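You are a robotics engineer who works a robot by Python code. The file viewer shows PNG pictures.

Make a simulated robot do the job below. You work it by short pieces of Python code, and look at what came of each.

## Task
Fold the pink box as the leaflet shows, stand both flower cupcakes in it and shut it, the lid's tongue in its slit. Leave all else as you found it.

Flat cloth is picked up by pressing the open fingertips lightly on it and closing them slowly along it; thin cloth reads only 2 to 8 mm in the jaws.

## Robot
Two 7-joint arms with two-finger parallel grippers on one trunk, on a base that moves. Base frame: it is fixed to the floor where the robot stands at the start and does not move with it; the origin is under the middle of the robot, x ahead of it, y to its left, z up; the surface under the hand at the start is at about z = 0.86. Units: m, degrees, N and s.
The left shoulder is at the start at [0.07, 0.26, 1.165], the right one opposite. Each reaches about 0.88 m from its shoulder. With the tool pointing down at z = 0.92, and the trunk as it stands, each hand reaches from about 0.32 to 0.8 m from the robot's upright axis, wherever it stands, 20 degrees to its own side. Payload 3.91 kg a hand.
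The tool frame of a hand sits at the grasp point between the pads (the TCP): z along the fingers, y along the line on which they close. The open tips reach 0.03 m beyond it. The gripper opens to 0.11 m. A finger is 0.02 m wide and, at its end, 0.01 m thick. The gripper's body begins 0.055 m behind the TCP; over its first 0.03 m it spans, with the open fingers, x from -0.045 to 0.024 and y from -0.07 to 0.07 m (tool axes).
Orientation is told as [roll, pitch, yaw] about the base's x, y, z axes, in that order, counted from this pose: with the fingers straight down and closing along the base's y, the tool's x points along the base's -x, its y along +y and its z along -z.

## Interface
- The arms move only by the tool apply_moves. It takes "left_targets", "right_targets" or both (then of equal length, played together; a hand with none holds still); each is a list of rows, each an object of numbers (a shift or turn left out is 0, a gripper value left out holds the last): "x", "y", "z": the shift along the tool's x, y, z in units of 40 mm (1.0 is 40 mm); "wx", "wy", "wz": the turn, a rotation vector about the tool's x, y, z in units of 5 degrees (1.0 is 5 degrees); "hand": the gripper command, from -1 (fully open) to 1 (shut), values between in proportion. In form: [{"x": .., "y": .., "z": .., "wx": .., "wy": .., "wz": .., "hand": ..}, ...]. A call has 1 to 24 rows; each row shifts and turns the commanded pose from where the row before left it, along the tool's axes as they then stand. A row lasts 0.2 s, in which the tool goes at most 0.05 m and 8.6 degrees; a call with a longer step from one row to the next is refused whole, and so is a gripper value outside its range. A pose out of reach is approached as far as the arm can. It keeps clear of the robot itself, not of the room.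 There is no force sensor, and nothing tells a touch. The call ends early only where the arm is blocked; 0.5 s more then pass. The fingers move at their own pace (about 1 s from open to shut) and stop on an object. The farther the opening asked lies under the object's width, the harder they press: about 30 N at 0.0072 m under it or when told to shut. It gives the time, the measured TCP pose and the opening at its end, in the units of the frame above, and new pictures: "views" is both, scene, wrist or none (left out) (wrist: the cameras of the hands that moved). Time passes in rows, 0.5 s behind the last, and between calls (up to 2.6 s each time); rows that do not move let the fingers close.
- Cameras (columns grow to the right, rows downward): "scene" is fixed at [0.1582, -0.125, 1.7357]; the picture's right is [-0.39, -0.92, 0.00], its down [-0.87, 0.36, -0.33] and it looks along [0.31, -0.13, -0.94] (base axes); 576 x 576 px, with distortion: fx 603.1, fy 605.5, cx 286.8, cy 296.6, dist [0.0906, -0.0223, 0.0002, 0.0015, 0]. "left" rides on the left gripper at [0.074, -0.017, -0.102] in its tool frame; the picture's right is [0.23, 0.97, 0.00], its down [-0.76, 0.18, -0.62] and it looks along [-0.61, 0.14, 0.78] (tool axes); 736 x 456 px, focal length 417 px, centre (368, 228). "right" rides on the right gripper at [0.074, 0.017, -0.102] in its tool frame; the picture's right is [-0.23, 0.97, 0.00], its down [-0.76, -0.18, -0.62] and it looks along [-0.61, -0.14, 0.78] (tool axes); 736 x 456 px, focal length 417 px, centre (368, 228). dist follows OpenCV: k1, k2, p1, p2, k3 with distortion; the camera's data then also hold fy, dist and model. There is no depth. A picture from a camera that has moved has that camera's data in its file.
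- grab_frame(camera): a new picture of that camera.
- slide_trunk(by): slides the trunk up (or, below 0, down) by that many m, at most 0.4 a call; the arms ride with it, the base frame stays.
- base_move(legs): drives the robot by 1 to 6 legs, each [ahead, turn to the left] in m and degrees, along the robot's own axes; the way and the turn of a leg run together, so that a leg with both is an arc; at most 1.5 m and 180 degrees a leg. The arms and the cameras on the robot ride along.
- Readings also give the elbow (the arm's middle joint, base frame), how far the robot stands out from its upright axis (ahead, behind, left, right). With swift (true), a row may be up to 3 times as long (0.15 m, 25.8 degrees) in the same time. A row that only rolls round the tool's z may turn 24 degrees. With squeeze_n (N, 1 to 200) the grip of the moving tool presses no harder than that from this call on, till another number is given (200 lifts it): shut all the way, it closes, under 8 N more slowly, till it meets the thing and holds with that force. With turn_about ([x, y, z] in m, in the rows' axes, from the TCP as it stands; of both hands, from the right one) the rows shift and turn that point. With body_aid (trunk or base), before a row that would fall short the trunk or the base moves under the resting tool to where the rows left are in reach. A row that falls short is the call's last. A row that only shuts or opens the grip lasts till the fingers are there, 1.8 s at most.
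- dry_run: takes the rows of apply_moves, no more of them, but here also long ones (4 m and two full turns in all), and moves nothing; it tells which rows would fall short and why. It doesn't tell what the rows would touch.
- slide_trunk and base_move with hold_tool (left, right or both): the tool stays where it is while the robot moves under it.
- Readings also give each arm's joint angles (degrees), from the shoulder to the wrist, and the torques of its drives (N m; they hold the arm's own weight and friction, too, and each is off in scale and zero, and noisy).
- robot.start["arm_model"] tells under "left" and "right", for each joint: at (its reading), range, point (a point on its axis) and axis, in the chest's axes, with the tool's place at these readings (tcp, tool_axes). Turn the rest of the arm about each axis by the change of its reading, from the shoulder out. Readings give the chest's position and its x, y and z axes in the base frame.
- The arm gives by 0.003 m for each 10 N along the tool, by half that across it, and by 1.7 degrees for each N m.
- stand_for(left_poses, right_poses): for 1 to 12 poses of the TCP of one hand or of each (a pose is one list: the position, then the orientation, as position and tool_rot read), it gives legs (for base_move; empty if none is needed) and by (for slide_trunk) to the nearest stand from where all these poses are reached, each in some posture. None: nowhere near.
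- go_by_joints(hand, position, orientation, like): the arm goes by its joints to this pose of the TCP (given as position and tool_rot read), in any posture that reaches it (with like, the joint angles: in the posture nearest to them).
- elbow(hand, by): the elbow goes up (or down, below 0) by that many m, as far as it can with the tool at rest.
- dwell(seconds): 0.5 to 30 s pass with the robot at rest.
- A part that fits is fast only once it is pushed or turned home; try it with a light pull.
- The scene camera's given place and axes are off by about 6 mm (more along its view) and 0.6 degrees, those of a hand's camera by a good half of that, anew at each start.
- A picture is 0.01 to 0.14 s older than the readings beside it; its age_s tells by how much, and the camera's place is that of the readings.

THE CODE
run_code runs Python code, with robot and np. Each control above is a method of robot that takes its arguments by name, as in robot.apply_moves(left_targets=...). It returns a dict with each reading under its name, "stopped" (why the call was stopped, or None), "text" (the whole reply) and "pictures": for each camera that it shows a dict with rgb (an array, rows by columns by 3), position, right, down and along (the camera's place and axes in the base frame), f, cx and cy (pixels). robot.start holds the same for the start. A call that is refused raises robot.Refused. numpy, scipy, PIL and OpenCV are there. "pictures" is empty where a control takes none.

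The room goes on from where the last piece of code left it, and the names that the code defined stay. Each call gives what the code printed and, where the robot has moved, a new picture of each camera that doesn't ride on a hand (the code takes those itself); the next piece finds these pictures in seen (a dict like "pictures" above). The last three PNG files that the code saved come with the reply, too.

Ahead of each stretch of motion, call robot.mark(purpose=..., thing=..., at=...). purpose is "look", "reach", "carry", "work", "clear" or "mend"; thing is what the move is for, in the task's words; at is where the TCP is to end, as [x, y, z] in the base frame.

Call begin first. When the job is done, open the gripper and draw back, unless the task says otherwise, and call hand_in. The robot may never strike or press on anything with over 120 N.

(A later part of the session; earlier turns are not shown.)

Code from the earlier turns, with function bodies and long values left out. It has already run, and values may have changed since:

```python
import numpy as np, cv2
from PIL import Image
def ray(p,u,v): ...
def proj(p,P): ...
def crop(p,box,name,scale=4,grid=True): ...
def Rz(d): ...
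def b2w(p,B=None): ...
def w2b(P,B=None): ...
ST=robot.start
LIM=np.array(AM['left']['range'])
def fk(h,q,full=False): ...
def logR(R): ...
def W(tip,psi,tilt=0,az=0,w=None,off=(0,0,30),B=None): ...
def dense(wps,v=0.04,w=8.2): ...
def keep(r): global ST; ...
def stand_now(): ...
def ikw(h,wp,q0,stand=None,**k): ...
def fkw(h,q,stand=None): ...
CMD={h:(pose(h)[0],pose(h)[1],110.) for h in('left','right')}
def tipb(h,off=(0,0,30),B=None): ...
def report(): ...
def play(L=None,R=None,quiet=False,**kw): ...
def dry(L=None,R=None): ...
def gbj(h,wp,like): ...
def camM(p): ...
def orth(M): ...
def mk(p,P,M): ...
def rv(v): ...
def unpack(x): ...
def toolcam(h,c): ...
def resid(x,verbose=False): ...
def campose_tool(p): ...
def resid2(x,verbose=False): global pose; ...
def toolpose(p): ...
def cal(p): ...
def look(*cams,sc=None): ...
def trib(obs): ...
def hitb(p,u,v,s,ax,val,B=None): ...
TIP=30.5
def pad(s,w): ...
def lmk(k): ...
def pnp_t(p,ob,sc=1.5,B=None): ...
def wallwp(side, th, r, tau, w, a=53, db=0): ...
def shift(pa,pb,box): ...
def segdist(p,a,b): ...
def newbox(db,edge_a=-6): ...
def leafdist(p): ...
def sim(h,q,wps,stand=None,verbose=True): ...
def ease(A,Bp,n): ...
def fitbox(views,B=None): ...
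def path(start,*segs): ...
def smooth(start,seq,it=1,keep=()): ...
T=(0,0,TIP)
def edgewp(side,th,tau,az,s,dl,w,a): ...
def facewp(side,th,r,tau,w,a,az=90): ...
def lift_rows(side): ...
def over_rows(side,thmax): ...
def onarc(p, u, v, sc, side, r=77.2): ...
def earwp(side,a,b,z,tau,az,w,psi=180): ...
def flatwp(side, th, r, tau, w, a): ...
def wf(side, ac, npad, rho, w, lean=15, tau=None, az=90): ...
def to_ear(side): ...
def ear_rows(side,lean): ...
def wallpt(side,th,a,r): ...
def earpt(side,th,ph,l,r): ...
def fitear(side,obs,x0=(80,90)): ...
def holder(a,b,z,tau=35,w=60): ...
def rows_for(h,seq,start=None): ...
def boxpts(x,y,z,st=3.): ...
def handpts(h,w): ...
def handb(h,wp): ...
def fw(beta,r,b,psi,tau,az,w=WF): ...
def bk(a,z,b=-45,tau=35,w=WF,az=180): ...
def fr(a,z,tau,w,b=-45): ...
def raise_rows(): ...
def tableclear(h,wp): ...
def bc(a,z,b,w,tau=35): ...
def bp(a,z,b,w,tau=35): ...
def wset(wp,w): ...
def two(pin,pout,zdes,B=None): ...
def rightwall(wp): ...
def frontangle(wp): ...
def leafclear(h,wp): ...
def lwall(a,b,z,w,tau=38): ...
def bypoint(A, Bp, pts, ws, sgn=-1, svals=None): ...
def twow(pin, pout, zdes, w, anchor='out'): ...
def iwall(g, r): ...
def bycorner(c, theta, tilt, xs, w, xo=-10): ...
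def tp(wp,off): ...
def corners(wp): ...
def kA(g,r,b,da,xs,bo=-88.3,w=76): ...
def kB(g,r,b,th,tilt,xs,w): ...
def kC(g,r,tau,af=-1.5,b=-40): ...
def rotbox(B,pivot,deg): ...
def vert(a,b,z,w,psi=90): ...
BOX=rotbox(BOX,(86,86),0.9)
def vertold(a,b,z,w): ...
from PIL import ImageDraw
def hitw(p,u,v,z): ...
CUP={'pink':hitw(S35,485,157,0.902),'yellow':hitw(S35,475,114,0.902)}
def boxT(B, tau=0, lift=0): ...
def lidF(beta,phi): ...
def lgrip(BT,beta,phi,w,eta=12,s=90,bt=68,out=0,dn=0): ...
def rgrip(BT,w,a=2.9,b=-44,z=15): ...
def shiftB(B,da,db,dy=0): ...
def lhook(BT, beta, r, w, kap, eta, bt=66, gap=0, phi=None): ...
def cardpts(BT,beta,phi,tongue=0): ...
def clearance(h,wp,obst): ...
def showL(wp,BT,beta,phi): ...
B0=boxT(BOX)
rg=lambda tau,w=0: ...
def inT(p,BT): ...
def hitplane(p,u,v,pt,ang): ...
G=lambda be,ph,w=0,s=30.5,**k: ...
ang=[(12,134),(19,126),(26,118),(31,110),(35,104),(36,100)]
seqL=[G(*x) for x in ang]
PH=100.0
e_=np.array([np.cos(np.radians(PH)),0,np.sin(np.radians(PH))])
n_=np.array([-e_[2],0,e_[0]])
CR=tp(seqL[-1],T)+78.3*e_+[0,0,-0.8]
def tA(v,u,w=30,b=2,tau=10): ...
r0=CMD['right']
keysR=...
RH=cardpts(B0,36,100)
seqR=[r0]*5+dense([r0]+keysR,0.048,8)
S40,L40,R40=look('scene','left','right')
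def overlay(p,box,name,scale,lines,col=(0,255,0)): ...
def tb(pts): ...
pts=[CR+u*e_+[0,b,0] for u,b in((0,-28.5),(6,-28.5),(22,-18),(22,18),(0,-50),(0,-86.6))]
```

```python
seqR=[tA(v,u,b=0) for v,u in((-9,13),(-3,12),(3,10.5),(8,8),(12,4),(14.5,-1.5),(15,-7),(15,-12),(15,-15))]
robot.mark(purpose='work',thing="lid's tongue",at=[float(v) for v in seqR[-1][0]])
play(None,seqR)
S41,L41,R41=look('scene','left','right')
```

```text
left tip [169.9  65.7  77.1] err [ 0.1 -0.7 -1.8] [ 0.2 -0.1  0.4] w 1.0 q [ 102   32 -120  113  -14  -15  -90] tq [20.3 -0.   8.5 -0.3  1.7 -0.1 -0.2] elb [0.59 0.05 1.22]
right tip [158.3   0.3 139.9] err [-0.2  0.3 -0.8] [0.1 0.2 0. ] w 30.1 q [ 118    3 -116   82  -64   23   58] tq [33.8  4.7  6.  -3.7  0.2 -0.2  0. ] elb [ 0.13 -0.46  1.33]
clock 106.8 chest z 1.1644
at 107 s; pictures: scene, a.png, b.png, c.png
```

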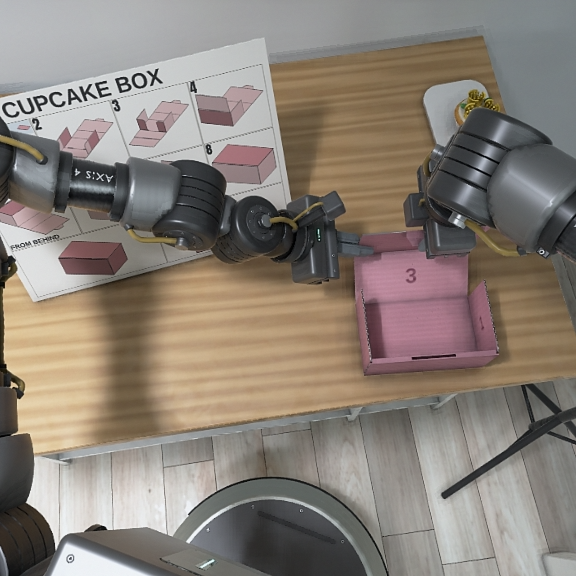

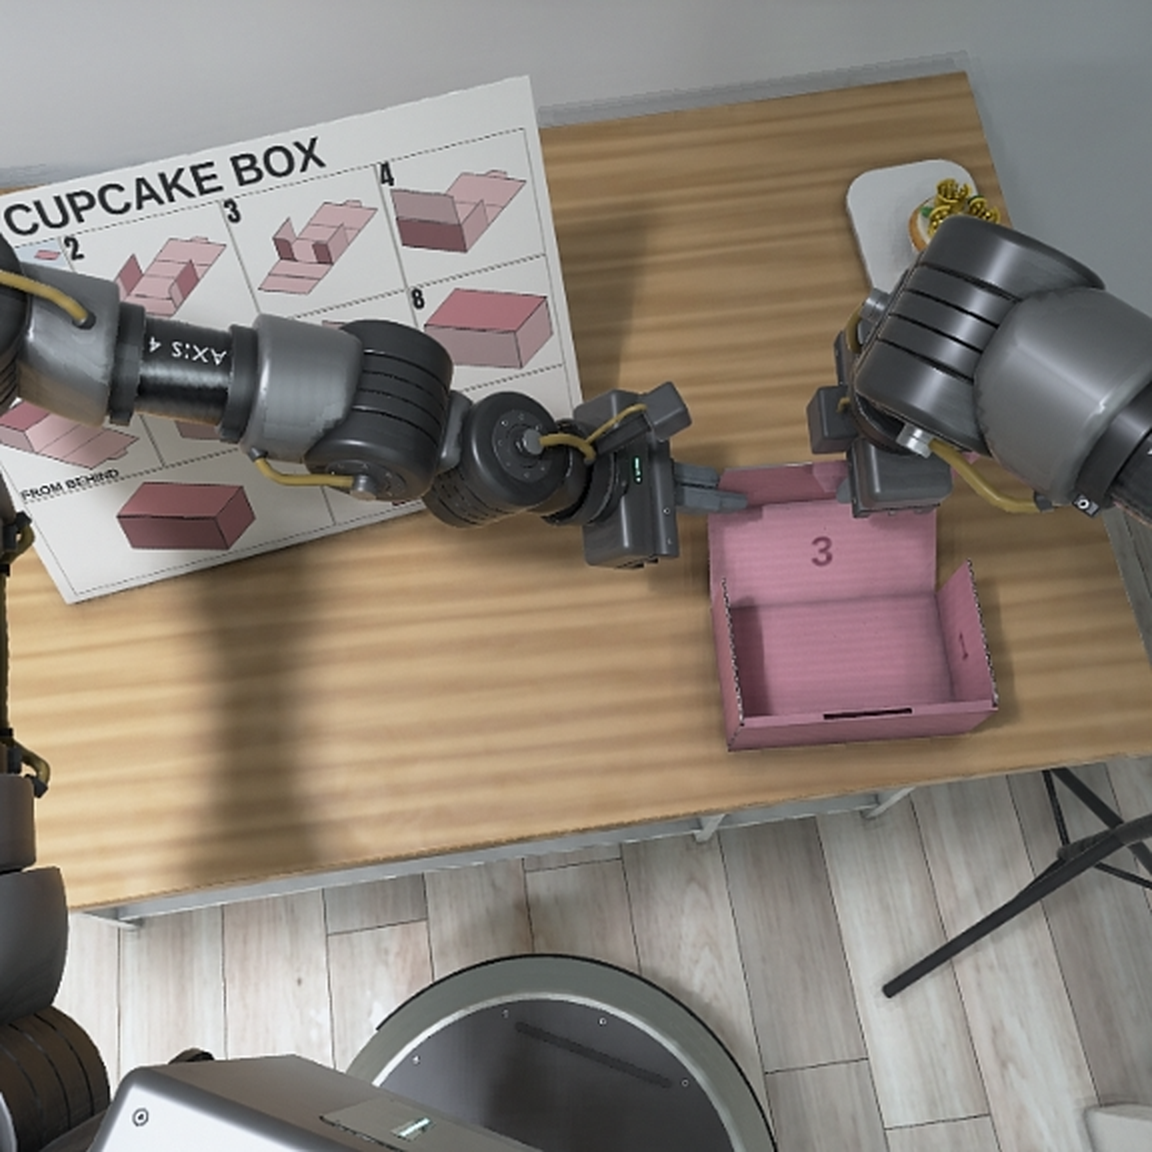

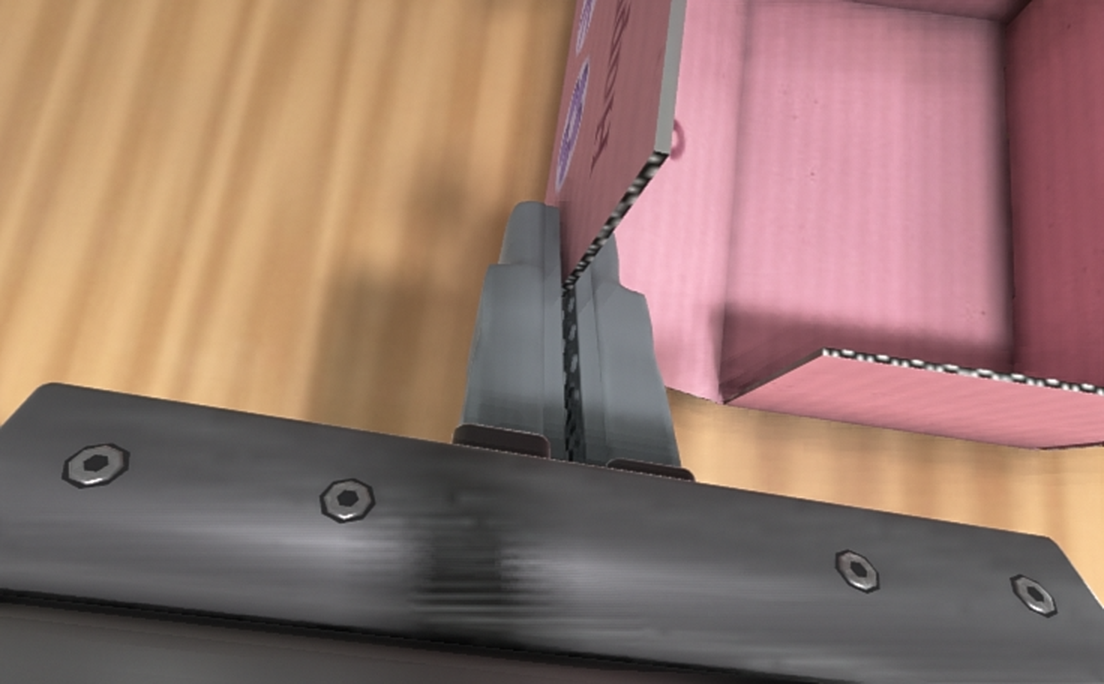

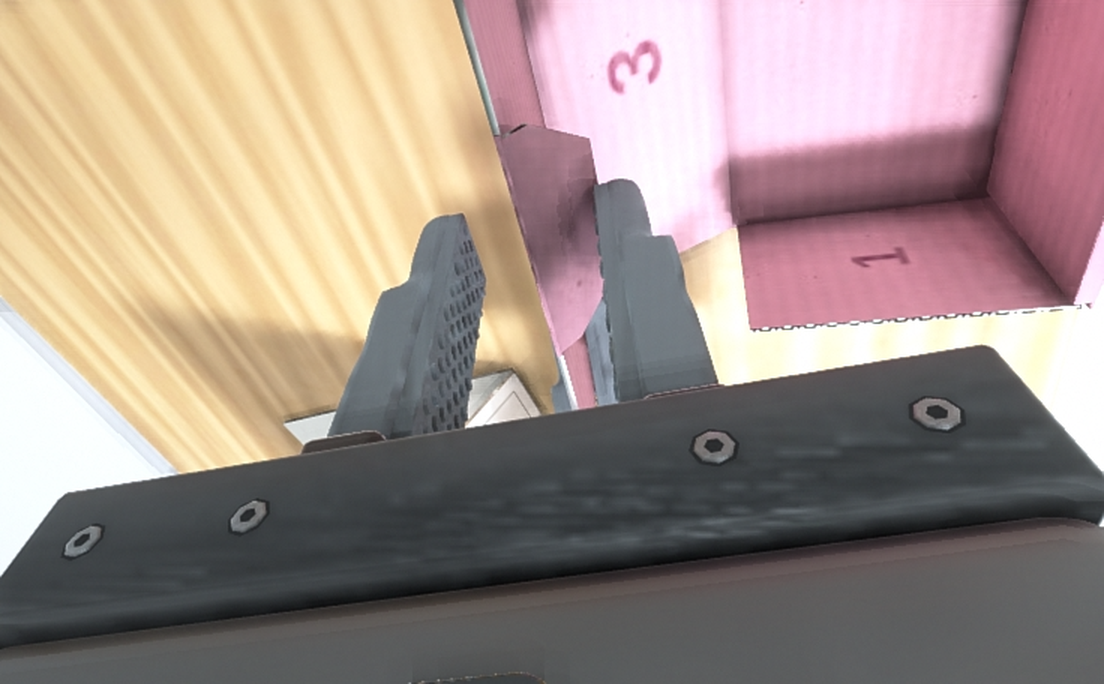

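```python
root=hitb(R41,503,130,1.5,1,-30.5);tipc=hitb(R41,590,138,1.5,1,-19.5);d=tipc-root;print(root,tipc,np.linalg.norm(d[[0,2]]),np.degrees(np.arctan2(d@n_,d@e_)))
for k,c in CUP.items(): print(k,np.round(w2b(c)*1000))
st0=stand_now();qR=ST['right_joint angles'];qL=ST['left_joint angles']
def stand_h(hd): return (st0[0],st0[1],hd,st0[3])
off1=tA(19,-8,b=0);off2=tA(20,14,b=-4);off3=tA(17,34,b=-22,w=40)
view=W((205,-135,185),20,8,180,w=88,off=T)
q,t=sim('right',qR,[CMD['right'],off1,off2,off3,view])
for hd in(-30,-18,-6,0):
    q,t=sim('right',q,[view,view],stand_h(hd));qL,t=sim('left',qL,[CMD['left'],CMD['left']],stand_h(hd))
pk=w2b(CUP['pink'])*1000;yl=w2b(CUP['yellow'])*1000
for hd in(-8,-2):
    print('heading',hd)
    sim('right',q,[view,W((pk[0],pk[1],28),5,0,0,w=88,off=T),W((200,-150,130),35,0,0,w=70,off=T),W((62,43,24),60,0,0,w=70,off=T),W((200,-150,130),35,0,0,w=70,off=T),W((yl[0],yl[1],110),20,0,0,w=88,off=T),W((yl[0],yl[1],28),20,0,0,w=88,off=T),W((62,-43,24),60,0,0,w=70,off=T)],stand_h(hd))
```

```text
[155.3 -30.5 151.1] [141.8 -19.5 133.6] 22.102036105300343 132.35237935989235
pink [ 326. -141.   43.]
yellow [ 406. -138.   43.]
right 0 err 0.000 margin 19 pole 0.31 leaf 0.32 [ 119    3 -115   83  -65   23   58] elb [ 0.13 -0.46  1.34] wrist(robot) [ 0.56 -0.05  1.22]
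right 1 err 0.000 margin 18 pole 0.31 leaf 0.33 [ 121    4 -114   84  -66   25   57] elb [ 0.12 -0.46  1.35] wrist(robot) [ 0.55 -0.06  1.24]
right 2 err 0.000 margin 17 pole 0.31 leaf 0.35 [ 123    5 -115   81  -67   28   54] elb [ 0.11 -0.46  1.36] wrist(robot) [ 0.56 -0.07  1.27]
right 3 err 0.000 margin 7 pole 0.30 leaf 0.35 [ 115    0 -124   44  -76   39   91] elb [ 0.15 -0.46  1.31] wrist(robot) [ 0.66 -0.15  1.26]
right 0 err 0.000 margin 3 pole 0.24 leaf 0.40 [ 118   25 -114   70  -81   24  102] elb [ 0.14 -0.54  1.32] wrist(robot) [ 0.62 -0.29  1.26]
left 0 err 0.000 margin 32 pole 0.64 leaf 0.16 [  99   16 -115  100  -15   -6  -92] elb [0.55 0.07 1.21] wrist(robot) [0.52 0.07 1.07]
right 0 err 0.000 margin 0 pole 0.19 leaf 0.40 [ 125   45 -117   87  -84   19  109] elb [ 0.14 -0.58  1.32] wrist(robot) [ 0.54 -0.41  1.26]
left 0 err 0.000 margin 23 pole 0.64 leaf 0.16 [  97    1 -112   86  -16    3  -95] elb [0.5  0.09 1.2 ] wrist(robot) [ 0.52 -0.04  1.07]
right 0 err 0.011 margin 0 pole 0.17 leaf 0.40 [ 143   61 -133   99  -84   18  113] elb [ 0.15 -0.6   1.31] wrist(robot) [ 0.45 -0.51  1.26]
left 0 err 0.000 margin 8 pole 0.64 leaf 0.16 [  95  -15 -110   70  -17   14  -99] elb [0.44 0.09 1.18] wrist(robot) [ 0.5  -0.14  1.07]
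right 0 err 0.041 margin 0 pole 0.17 leaf 0.39 [ 161   67 -147  104  -84   18  114] elb [ 0.15 -0.6   1.31] wrist(robot) [ 0.39 -0.55  1.27]
left 0 err 0.000 margin 0 pole 0.64 leaf 0.16 [  93  -23 -109   61  -19   20 -102] elb [0.41 0.09 1.17] wrist(robot) [ 0.48 -0.19  1.07]
heading -8
right 0 err 0.000 margin 5 pole 0.20 leaf 0.32 [ 105   38 -133   50  -71   31  108] elb [ 0.31 -0.52  1.22] wrist(robot) [ 0.61 -0.53  1.11]
right 1 err 0.002 margin 0 pole 0.18 leaf 0.34 [ 130   58 -131   91  -84   20   93] elb [ 0.17 -0.6   1.29] wrist(robot) [ 0.49 -0.52  1.21]
right 2 err 0.000 margin 1 pole 0.18 leaf 0.28 [ 113   47 -120  136  -70    2  126] elb [ 0.26 -0.56  1.26] wrist(robot) [ 0.39 -0.3   1.1 ]
right 3 err 0.002 margin 0 pole 0.17 leaf 0.29 [ 130   58 -131   91  -84   20   93] elb [ 0.17 -0.6   1.29] wrist(robot) [ 0.49 -0.52  1.21]
right 4 err 0.243 margin 0 pole 0.21 leaf 0.26 [ 109   22 -147   25  -36   81  114] elb [ 0.36 -0.44  1.26] wrist(robot) [ 0.7  -0.48  1.24]
right 5 err 0.224 margin 0 pole 0.40 leaf 0.25 [  97   23 -147   18  -30   77  119] elb [ 0.37 -0.45  1.18] wrist(robot) [ 0.7  -0.5   1.14]
right 6 err 0.038 margin 0 pole 0.16 leaf 0.27 [ 113   64 -117  134  -78    3  109] elb [ 0.17 -0.62  1.23] wrist(robot) [ 0.37 -0.39  1.1 ]
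heading -2
right 0 err 0.000 margin 1 pole 0.18 leaf 0.33 [ 109   50 -133   59  -72   24  110] elb [ 0.3  -0.55  1.23] wrist(robot) [ 0.55 -0.59  1.11]
right 1 err 0.008 margin 0 pole 0.18 leaf 0.34 [ 144   65 -144   97  -84   19   94] elb [ 0.17 -0.6   1.29] wrist(robot) [ 0.43 -0.57  1.21]
right 2 err 0.001 margin 0 pole 0.17 leaf 0.28 [ 117   55 -125  141  -70    0  129] elb [ 0.27 -0.56  1.26] wrist(robot) [ 0.35 -0.34  1.1 ]
right 3 err 0.008 margin 0 pole 0.17 leaf 0.29 [ 144   65 -145   97  -84   20   94] elb [ 0.17 -0.6   1.29] wrist(robot) [ 0.43 -0.57  1.21]
right 4 err 0.215 margin 0 pole 0.20 leaf 0.25 [ 112   29 -147   30  -54   73   98] elb [ 0.38 -0.44  1.27] wrist(robot) [ 0.65 -0.55  1.24]
right 5 err 0.184 margin 0 pole 0.41 leaf 0.26 [  99   30 -147   23  -50   67  100] elb [ 0.39 -0.45  1.19] wrist(robot) [ 0.65 -0.58  1.13]
right 6 err 0.000 margin 1 pole 0.16 leaf 0.29 [ 116   74 -119  139  -82    2  110] elb [ 0.17 -0.62  1.21] wrist(robot) [ 0.33 -0.42  1.1 ]
at 107 s; pictures: none, as the robot has not moved
```

```python
from scipy.optimize import minimize,least_squares
def bestpost(h,wp,stand,q0s,wm=0.02):
    x,y,hd,cz=stand;Pt=Rz(-hd)@(wp[0]-[x,y,cz]);Rt=Rz(-hd)@wp[1];mid=LIM.mean(1);half=(LIM[:,1]-LIM[:,0])/2;best=None
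    def f(q):
        P,R=fk(h,q)[:2];m=np.minimum(q-LIM[:,0],LIM[:,1]-q)
        return np.r_[(P-Pt)*1000,np.degrees(logR(Rt.T@R))*3,wm*np.exp(-(m-20)/10)]
    for q0 in q0s:
        s=least_squares(f,np.clip(q0,LIM[:,0]+1,LIM[:,1]-1),bounds=(LIM[:,0],LIM[:,1]),max_nfev=60);e=np.linalg.norm(s.fun[:6])
        if best is None or s.cost<best[0]: best=(s.cost,e,s.x)
    q=best[2];return round(best[1],1),int(np.min(np.minimum(q-LIM[:,0],LIM[:,1]-q))),np.round(q).astype(int),np.round(fkw(h,q,stand)[2][3],2)
q0s=[np.array([105,38,-125,50,-60,31,108.]),np.array([75,40,-90,50,-10,70,108.])]
for hd in(-20,-12,-4,4):
    print('heading',hd)
    for nm,wp in(('pink',W((pk[0],pk[1],28),0,0,0,w=88,off=T)),('yel0',W((yl[0],yl[1],28),0,0,0,w=88,off=T)),('yel15',W((yl[0],yl[1],28),0,15,180,w=88,off=T)),('yel15up',W((yl[0]-20,yl[1],100),0,15,180,w=88,off=T)),('yel25',W((yl[0],yl[1],28),0,25,180,w=88,off=T)),('putL',W((62,43,24),70,15,250,w=70,off=T)),('putR',W((62,-43,24),70,0,0,w=70,off=T))):
        print('  ',nm,bestpost('right',wp,stand_h(hd),q0s))
    print('   left hold',bestpost('left',CMD['left'],stand_h(hd),[np.array(ST['left_joint angles']),np.array([60,-5,-80,70,10,-20,-100.])]))
```

```text
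heading -20
   pink (np.float64(6.7), 0, array([  97,   13, -147,   25,  -64,   52,  111]), array([ 0.31, -0.46,  1.19]))
   yel0 (np.float64(48.6), 0, array([  94,   11, -147,   19,  -50,   49,  120]), array([ 0.31, -0.45,  1.17]))
   yel15 (np.float64(7.1), 0, array([  93,   12, -147,   18,  -46,   47,  122]), array([ 0.31, -0.45,  1.16]))
   yel15up (np.float64(0.0), 1, array([ 102,   12, -145,   22,  -57,   49,  115]), array([ 0.3 , -0.45,  1.22]))
   yel25 (np.float64(0.0), 29, array([  95,   24, -115,   37,  -54,   14,  111]), array([ 0.27, -0.51,  1.18]))
   putL (np.float64(0.0), 15, array([ 104,   45, -110,  128,  -61,   -1,  100]), array([ 0.16, -0.6 ,  1.23]))
   putR (np.float64(0.0), 16, array([ 114,   43, -123,  123,  -67,    6,   95]), array([ 0.16, -0.59,  1.27]))
   left hold (np.float64(0.0), 28, array([  83,    6,  -89,   86,  -37,   -4, -108]), array([0.51, 0.1 , 1.12]))
heading -12
   pink (np.float64(0.0), 12, array([ 102,   29, -134,   39,  -72,   36,  109]), array([ 0.31, -0.5 ,  1.21]))
   yel0 (np.float64(31.2), 0, array([  96,   20, -147,   21,  -57,   50,  114]), array([ 0.34, -0.46,  1.17]))
   yel15 (np.float64(0.0), 21, array([  97,   27, -126,   28,  -62,   28,  108]), array([ 0.32, -0.49,  1.19]))
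   yel15up (np.float64(0.0), 18, array([ 108,   33, -127,   44,  -66,   25,  112]), array([ 0.29, -0.52,  1.25]))
   yel25 (np.float64(0.0), 26, array([  96,   42, -109,   55,  -57,    3,  113]), array([ 0.26, -0.56,  1.19]))
   putL (np.float64(0.0), 8, array([ 106,   57, -112,  136,  -63,   -3,  104]), array([ 0.17, -0.61,  1.22]))
   putR (np.float64(0.0), 13, array([ 118,   55, -127,  131,  -69,    3,   98]), array([ 0.17, -0.6 ,  1.26]))
   left hold (np.float64(0.0), 17, array([  85,   -5,  -92,   76,  -35,    3, -111]), array([0.47, 0.1 , 1.13]))
heading -4
   pink (np.float64(0.0), 12, array([ 108,   46, -133,   56,  -72,   26,  114]), array([ 0.3 , -0.54,  1.23]))
   yel0 (np.float64(16.5), 0, array([  97,   30, -147,   22,  -64,   50,  108]), array([ 0.37, -0.46,  1.18]))
   yel15 (np.float64(0.0), 21, array([ 102,   46, -122,   50,  -62,   16,  113]), array([ 0.31, -0.54,  1.21]))
   yel15up (np.float64(0.0), 16, array([ 114,   49, -128,   58,  -67,   17,  116]), array([ 0.28, -0.55,  1.26]))
   yel25 (np.float64(0.0), 28, array([ 101,   57, -115,   67,  -56,    0,  117]), array([ 0.26, -0.58,  1.2 ]))
   putL (np.float64(0.0), 1, array([ 119,   67, -127,  142,  -61,   -5,  105]), array([ 0.19, -0.61,  1.23]))
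   putR (np.float64(0.0), 6, array([ 126,   67, -134,  137,  -74,    2,  100]), array([ 0.18, -0.61,  1.25]))
   left hold (np.float64(0.0), 6, array([  86,  -16,  -94,   65,  -34,   11, -114]), array([0.43, 0.09, 1.14]))
heading 4
   pink (np.float64(0.0), 9, array([ 115,   61, -134,   65,  -74,   20,  115]), array([ 0.3 , -0.56,  1.23]))
   yel0 (np.float64(4.8), 0, array([  98,   40, -147,   22,  -70,   49,  101]), array([ 0.4 , -0.47,  1.18]))
   yel15 (np.float64(0.0), 19, array([ 107,   62, -123,   60,  -64,   10,  113]), array([ 0.31, -0.56,  1.21]))
   yel15up (np.float64(0.0), 12, array([ 123,   63, -131,   67,  -71,   11,  115]), array([ 0.28, -0.57,  1.25]))
   yel25 (np.float64(0.0), 26, array([ 107,   71, -118,   75,  -57,   -3,  117]), array([ 0.26, -0.59,  1.19]))
   putL (np.float64(12.6), 0, array([ 140,   80, -147,  144,  -65,   -1,  101]), array([ 0.18, -0.62,  1.21]))
   putR (np.float64(0.0), 1, array([-22, 103,  14, 143, -75,   1, 100]), array([ 0.18, -0.62,  1.24]))
   left hold (np.float64(18.7), 0, array([  84,  -23,  -95,   62,  -31,   13, -117]), array([0.4 , 0.11, 1.13]))
at 107 s; pictures: none, as the robot has not moved
```

```python
off1=tA(19,-7,b=0);off2=tA(20,14,b=-3);off3=tA(14,36,b=-25,w=42)
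mid=W((185,-95,192),48,15,180,w=70,off=T)
view=W((212,-150,165),8,20,180,w=88,off=T)
seqR=dense([CMD['right'],off1,off2,off3,mid,view],0.045,8.3);seqR=smooth(CMD['right'],seqR,1,keep=(0,1))
obst=dict(cardpts(B0,36,100,68),lh=np.vstack([CMD['left'][0]+v/1000@CMD['left'][1].T for v in handpts('left',1.5).values()]))
for wp in seqR: print(np.round(tp(wp,T)),clearance('right',wp,obst))
dry(None,seqR)
q,t=sim('right',ST['right_joint angles'],[CMD['right'],off3,mid,view])
for hd in(-30,-16): q,t=sim('right',q,[view,view],stand_h(hd))
```

```text
[153.  -0. 147.] {'f+/tongue': 0.4, 'f-/lid': 10.9, 'f-/tongue': 10.9}
[149.  -3. 168.] {'f+/tongue': 6.0}
[156. -22. 186.] {}
[161. -37. 192.] {}
[166. -48. 192.] {}
[171. -60. 192.] {}
[176. -71. 192.] {}
[180. -83. 192.] {}
[185. -95. 191.] {}
[ 190. -106.  187.] {}
[ 196. -117.  181.] {}
[ 201. -128.  176.] {}
[ 207. -139.  170.] {}
[ 212. -150.  165.] {}
every row is in reach
right 0 err 0.000 margin 17 pole 0.31 leaf 0.33 [ 123    5 -116   79  -67   29   53] elb [ 0.12 -0.46  1.36] wrist(robot) [ 0.57 -0.07  1.27]
right 1 err 0.000 margin 14 pole 0.28 leaf 0.36 [ 119   11 -113   73  -69   23   83] elb [ 0.1  -0.5   1.34] wrist(robot) [ 0.61 -0.13  1.26]
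right 2 err 0.000 margin 14 pole 0.24 leaf 0.39 [ 112   15 -108   67  -69   15  113] elb [ 0.09 -0.53  1.29] wrist(robot) [ 0.64 -0.18  1.23]
right 0 err 0.000 margin 10 pole 0.19 leaf 0.41 [ 115   36 -107   85  -73    8  121] elb [ 0.09 -0.58  1.29] wrist(robot) [ 0.58 -0.31  1.23]
right 0 err 0.000 margin 3 pole 0.15 leaf 0.41 [ 122   58 -109  101  -80    4  126] elb [ 0.1  -0.62  1.27] wrist(robot) [ 0.49 -0.44  1.23]
at 107 s; pictures: scene
```

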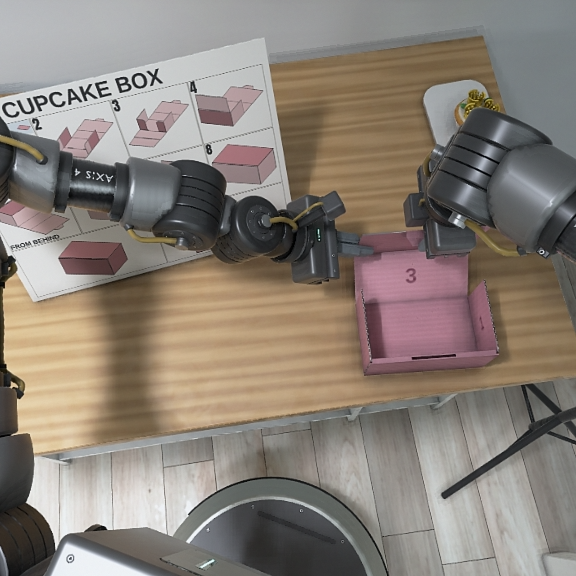

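```python
mid=W((185,-95,190),48,17,195,w=70,off=T)
view=W((218,-155,155),8,25,200,w=88,off=T)
seqR=dense([CMD['right'],off1,off2,off3,mid,view],0.045,8.3);seqR=smooth(CMD['right'],seqR,1,keep=(0,1))
print([clearance('right',wp,obst) for wp in seqR[2:]])
robot.mark(purpose='reach',thing='flower cupcakes',at=[float(v) for v in CUP['pink']])
play(None,seqR)
S42,L42,R42=look('scene','left','right')
```

```text
[{}, {}, {}, {}, {}, {}, {}, {}, {}, {}, {}, {}]
left tip [169.3  65.5  77.1] err [-0.2 -0.9 -1.9] [0.  0.1 0. ] w 1.0 q [ 102   32 -120  113  -14  -15  -90] tq [20.6 -0.8  7.8 -1.3  1.5 -0.2 -0. ] elb [0.59 0.06 1.22]
right tip [ 219.5 -157.   156.6] err [ 1.7 -1.9  1.1] [-0.   0.  -0.1] w 87.9 q [ 108   20 -104   67  -64   17  110] tq [36.6 -1.6  6.5 -2.2  0.8 -0.1 -0.1] elb [ 0.07 -0.55  1.27]
clock 110.1 chest z 1.165
at 110 s; pictures: scene, a.png, b.png, c.png
```

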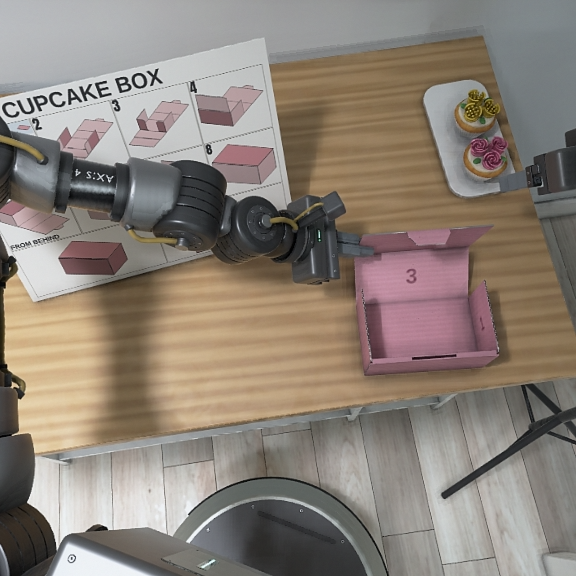

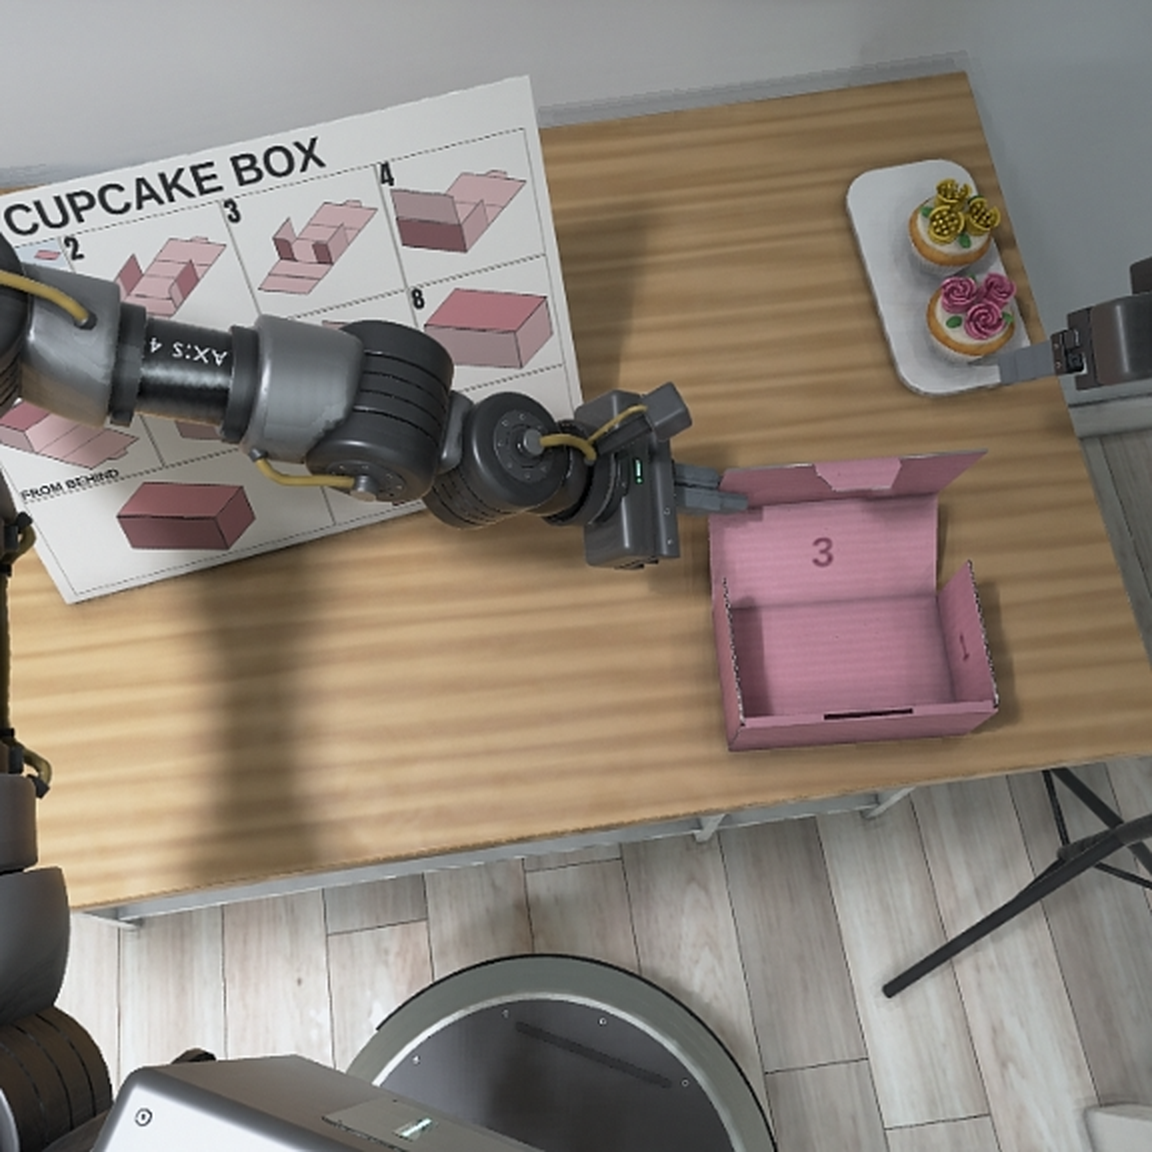

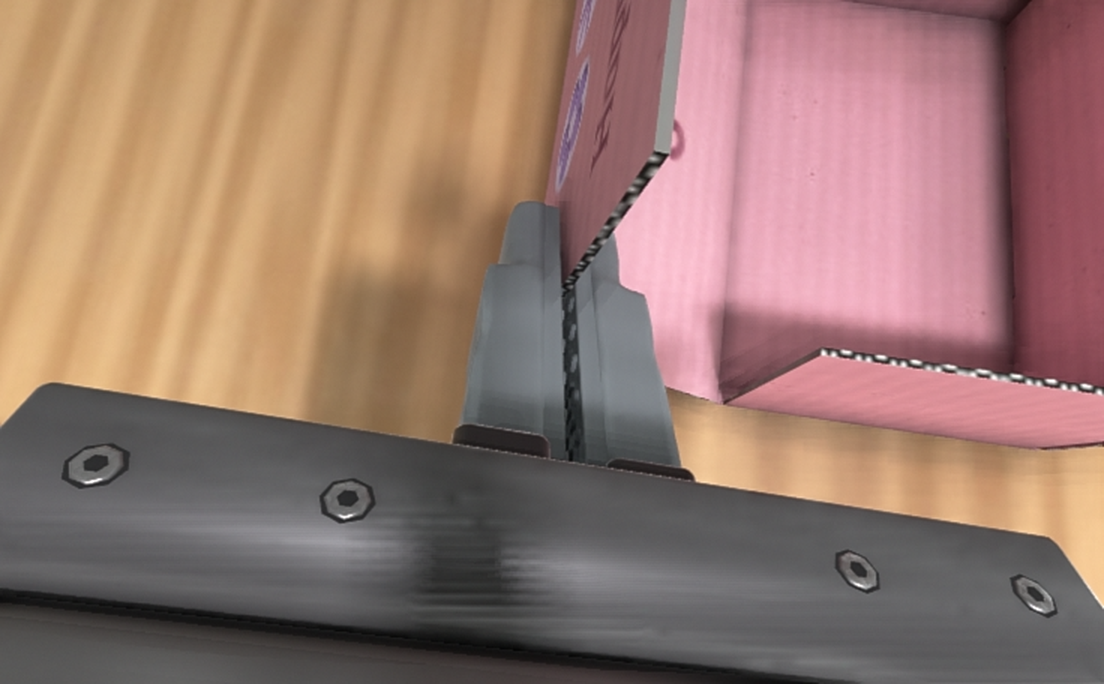

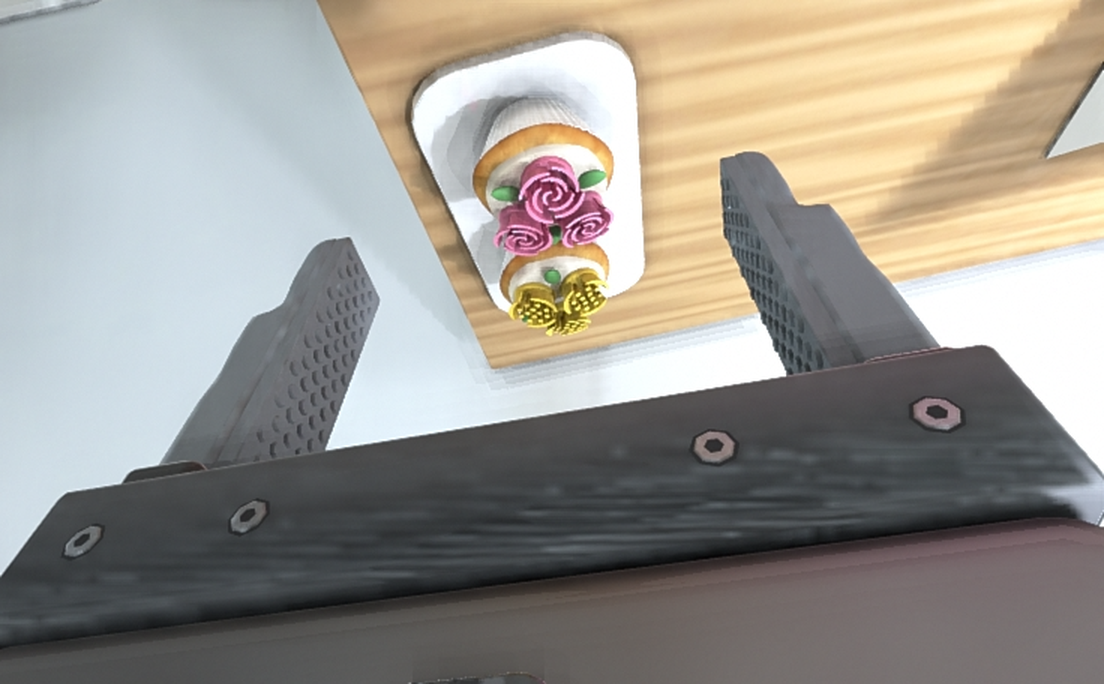

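```python
crop(R42,(290,40,440,240),'a.png',6)
crop(S42,(440,80,520,190),'b.png',10)
crop(S42,(395,215,465,255),'c.png',12)
```

```text
at 110 s; pictures: a.png, b.png, c.png
```

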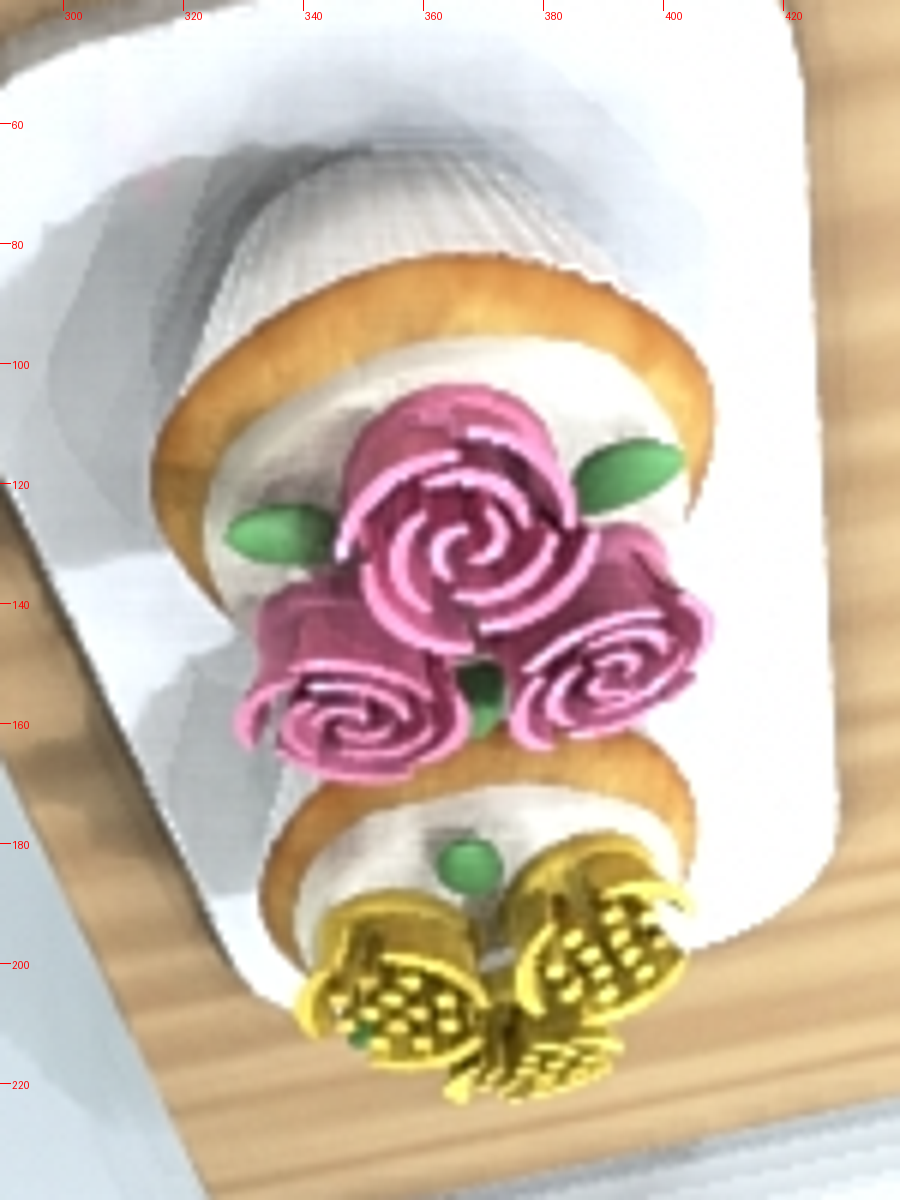

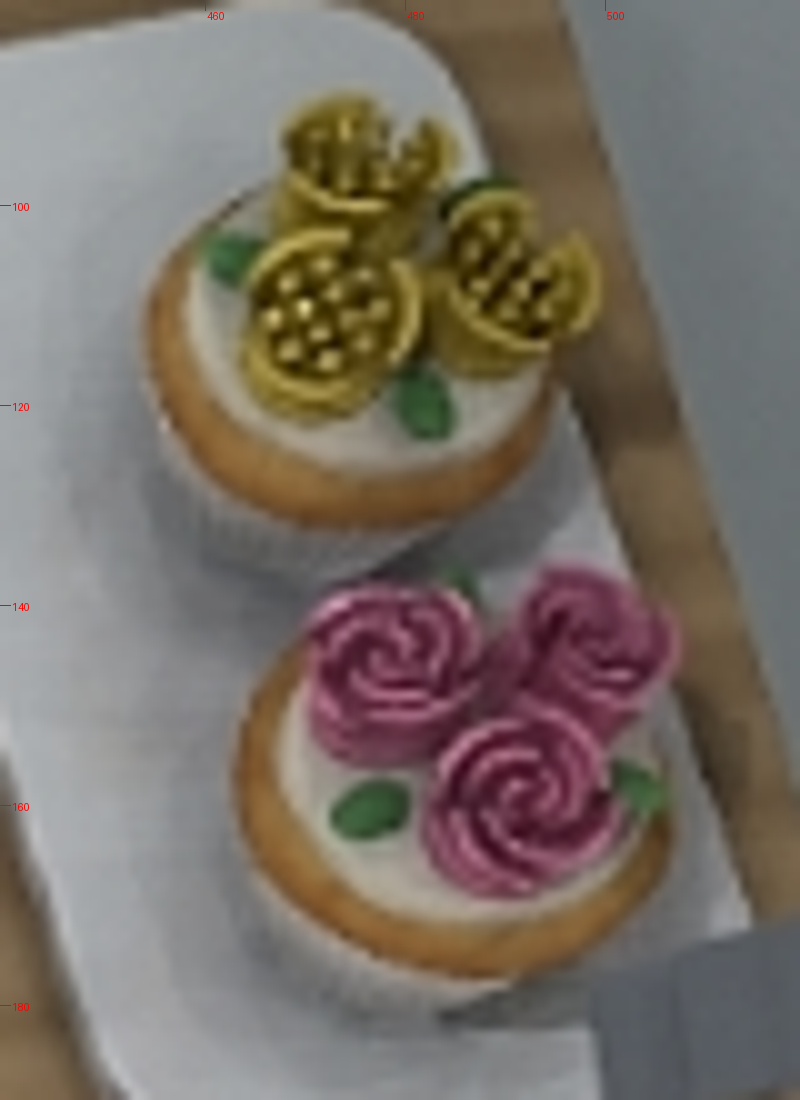

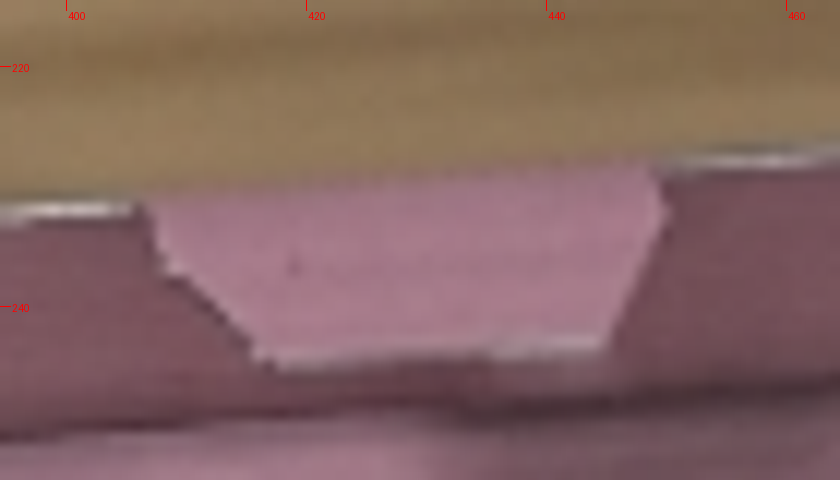

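```python
cR=lambda x,y:(290+(x+.5)/6-.5,40+(y+.5)/6-.5);cS=lambda x,y:(440+(x+.5)/10-.5,80+(y+.5)/10-.5)
F={'p front':((468,548),(520,795)),'p left':((615,675),(388,660)),'p right':((355,725),(595,640)),'p leafL':((630,475),(370,808)),'p leafR':((283,533),(637,787)),'y leaf':((470,866),(425,402)),'y left':((605,960),(325,308)),'y right':((395,1012),(510,270)),'y back':((545,1070),(365,155))}
for k,(r,s) in F.items(): print(k,trib([(R42,*cR(*r),1),(S42,*cS(*s),1)]))
def fitring(obs,x0):
    def f(x):
        out=[]
        for p,uvs in obs:
            for uv in uvs:
                o,d=ray(p,*uv);o=w2b(o)*1000;d=d@Rz(BOX['yaw']);X=o+d*(x[2]-o[2])/d[2];out.append(np.hypot(X[0]-x[0],X[1]-x[1])-x[3])
        return out
    s=least_squares(f,x0);return np.round(s.x,1),np.round(np.std(s.fun),2)
pR=[(152,480),(180,395),(260,320),(350,275),(470,253),(580,272),(660,320),(712,400),(700,490),(185,570)]
pS=[(232,780),(245,700),(290,640),(255,860),(320,925),(400,965),(480,980),(560,960),(630,905),(672,830)]
yR=[(260,900),(280,835),(330,790),(640,738),(680,770),(697,820)]
yS=[(140,330),(160,255),(210,215),(160,420),(220,485),(300,525),(400,525),(480,490),(540,430),(560,380)]
RP=fitring([(R42,[cR(*x) for x in pR]),(S42,[cS(*x) for x in pS])],[326,-141,43,35]);RY=fitring([(R42,[cR(*x) for x in yR]),(S42,[cS(*x) for x in yS])],[406,-138,43,35]);print(RP,RY)
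for z in(4,6,8,10): print(z,[hitb(R42,*cR(*x),1,2,z) for x in((410,152),(300,175),(510,180))])
print('plate corner',trib([(R42,600,35,1.5),(S42,912,385,2)]))
tt=[hitplane(S42,395+(x+.5)/12-.5,215+(y+.5)/12-.5,(156,155),100+th) for th in(60,70,80) for x,y in((430,355),)]
print([ (np.round(t),round(float(np.linalg.norm((t-[156,0,155])[[0,2]])),1)) for t in tt])
```

```text
p front (array([ 309.3, -141.5,   65. ]), [array([ 0.6, -1.4]), array([ 0.4, -0.6])])
p left (array([ 334.1, -125.2,   66.4]), [array([ 0.7, -1.4]), array([ 0.5, -0.6])])
p right (array([ 334. , -156.7,   67.2]), [array([ 0.7, -1.2]), array([ 0.5, -0.5])])
p leafL (array([ 314. , -121.6,   55.3]), [array([ 0. , -0.1]), array([ 0., -0.])])
p leafR (array([ 312.9, -162. ,   56.5]), [array([-0.2,  0.5]), array([-0.2,  0.2])])
y leaf (array([ 387.8, -143.3,   53.6]), [array([ 0.3, -0.4]), array([ 0.2, -0.2])])
y left (array([ 398.8, -126.2,   65.4]), [array([ 0.6, -1. ]), array([ 0.5, -0.5])])
y right (array([ 403.6, -156.6,   64.7]), [array([ 0.8, -1.1]), array([ 0.6, -0.5])])
y back (array([ 425. , -136. ,   66.9]), [array([ 0.3, -0.5]), array([ 0.3, -0.2])])
(array([ 327.9, -141.9,   37.9,   34.5]), np.float64(0.53)) (array([ 409.7, -139.2,   37.9,   33.5]), np.float64(0.97))
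4 [array([ 308.1, -138.1,    4. ]), array([ 308.8, -151.7,    4. ]), array([ 314.8, -126. ,    4. ])]
6 [array([ 306.4, -138.3,    6. ]), array([ 307.1, -151.8,    6. ]), array([ 313. , -126.3,    6. ])]
8 [array([ 304.7, -138.5,    8. ]), array([ 305.4, -151.9,    8. ]), array([ 311.3, -126.6,    8. ])]
10 [array([ 303. , -138.7,   10. ]), array([ 303.7, -152.1,   10. ]), array([ 309.5, -126.9,   10. ])]
plate corner (array([ 295.5, -103.8,  -13.5]), [array([-0.6,  3.6]), array([-0.4,  1.4])])
[(array([131.,   1., 164.]), 26.3), (array([134.,  -1., 159.]), 22.9), (array([135.,  -2., 155.]), 20.8)]
at 110 s; pictures: none, as the robot has not moved
```

```python
CUPW={'pink':b2w(np.array([327.5,-141.6,39])/1000),'yellow':b2w(np.array([408.8,-139.3,39])/1000)}
robot.mark(purpose='reach',thing='flower cupcakes',at=[float(v) for v in CUPW['pink']])
r=keep(robot.base_move(legs=[[0,26]],hold_tool='both'));print(r['text'])
report()
S43,L43,R43=look('scene','left','right')
```

```text
clock: 115.0
left_position: [0.4499, -0.3481, 0.9562]
left_tool_rot: [-16.4, 50.6, 58.3]
left_gripper_width: 0.001
left_joint angles: [97.6, -1.9, -113.6, 84.2, -14.3, 4.1, -93.6]
left_joint torques: [21.73, 1.68, 7.62, -2.0, 1.49, -0.1, -0.11]
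left_elbow: [0.4925, 0.0806, 1.2012]
right_position: [0.4069, -0.598, 1.0411]
right_tool_rot: [5.5, -24.6, -12.3]
right_gripper_width: 0.0879
right_joint angles: [116.5, 64.4, -103.7, 99.4, -74.0, 5.2, 120.8]
right_joint torques: [24.29, -9.17, 7.46, -1.3, 0.66, -0.03, -0.1]
right_elbow: [0.062, -0.6315, 1.2427]
trunk travel left (down, up): [-0.674, 0.266]
robot x, y, heading: [-0.0008, 0.0007, -16.8]
stands out: [0.589, 0.284, 0.323, 0.662]
chest position: [0.0003, -0.0012, 1.1628]
chest axes: [[0.9571, -0.2898, -0.0002], [0.2898, 0.9571, 0.0003], [0.0001, -0.0003, 1.0]]
left tip [166.9  60.2  79. ] err [-2.7 -6.2  0.1] [ 0.2 -0.3 -0.2] w 1.0 q [  98   -2 -114   84  -14    4  -94] tq [21.7  1.7  7.6 -2.   1.5 -0.1 -0.1] elb [0.49 0.08 1.2 ]
right tip [ 214.8 -162.5  155. ] err [-3.1 -7.3 -0.5] [-0.  -0.2 -0.5] w 87.9 q [ 116   64 -104   99  -74    5  121] tq [24.3 -9.2  7.5 -1.3  0.7 -0.  -0.1] elb [ 0.06 -0.63  1.24]
clock 115.0 chest z 1.1628
at 115 s; pictures: scene, a.png, b.png, c.png
```

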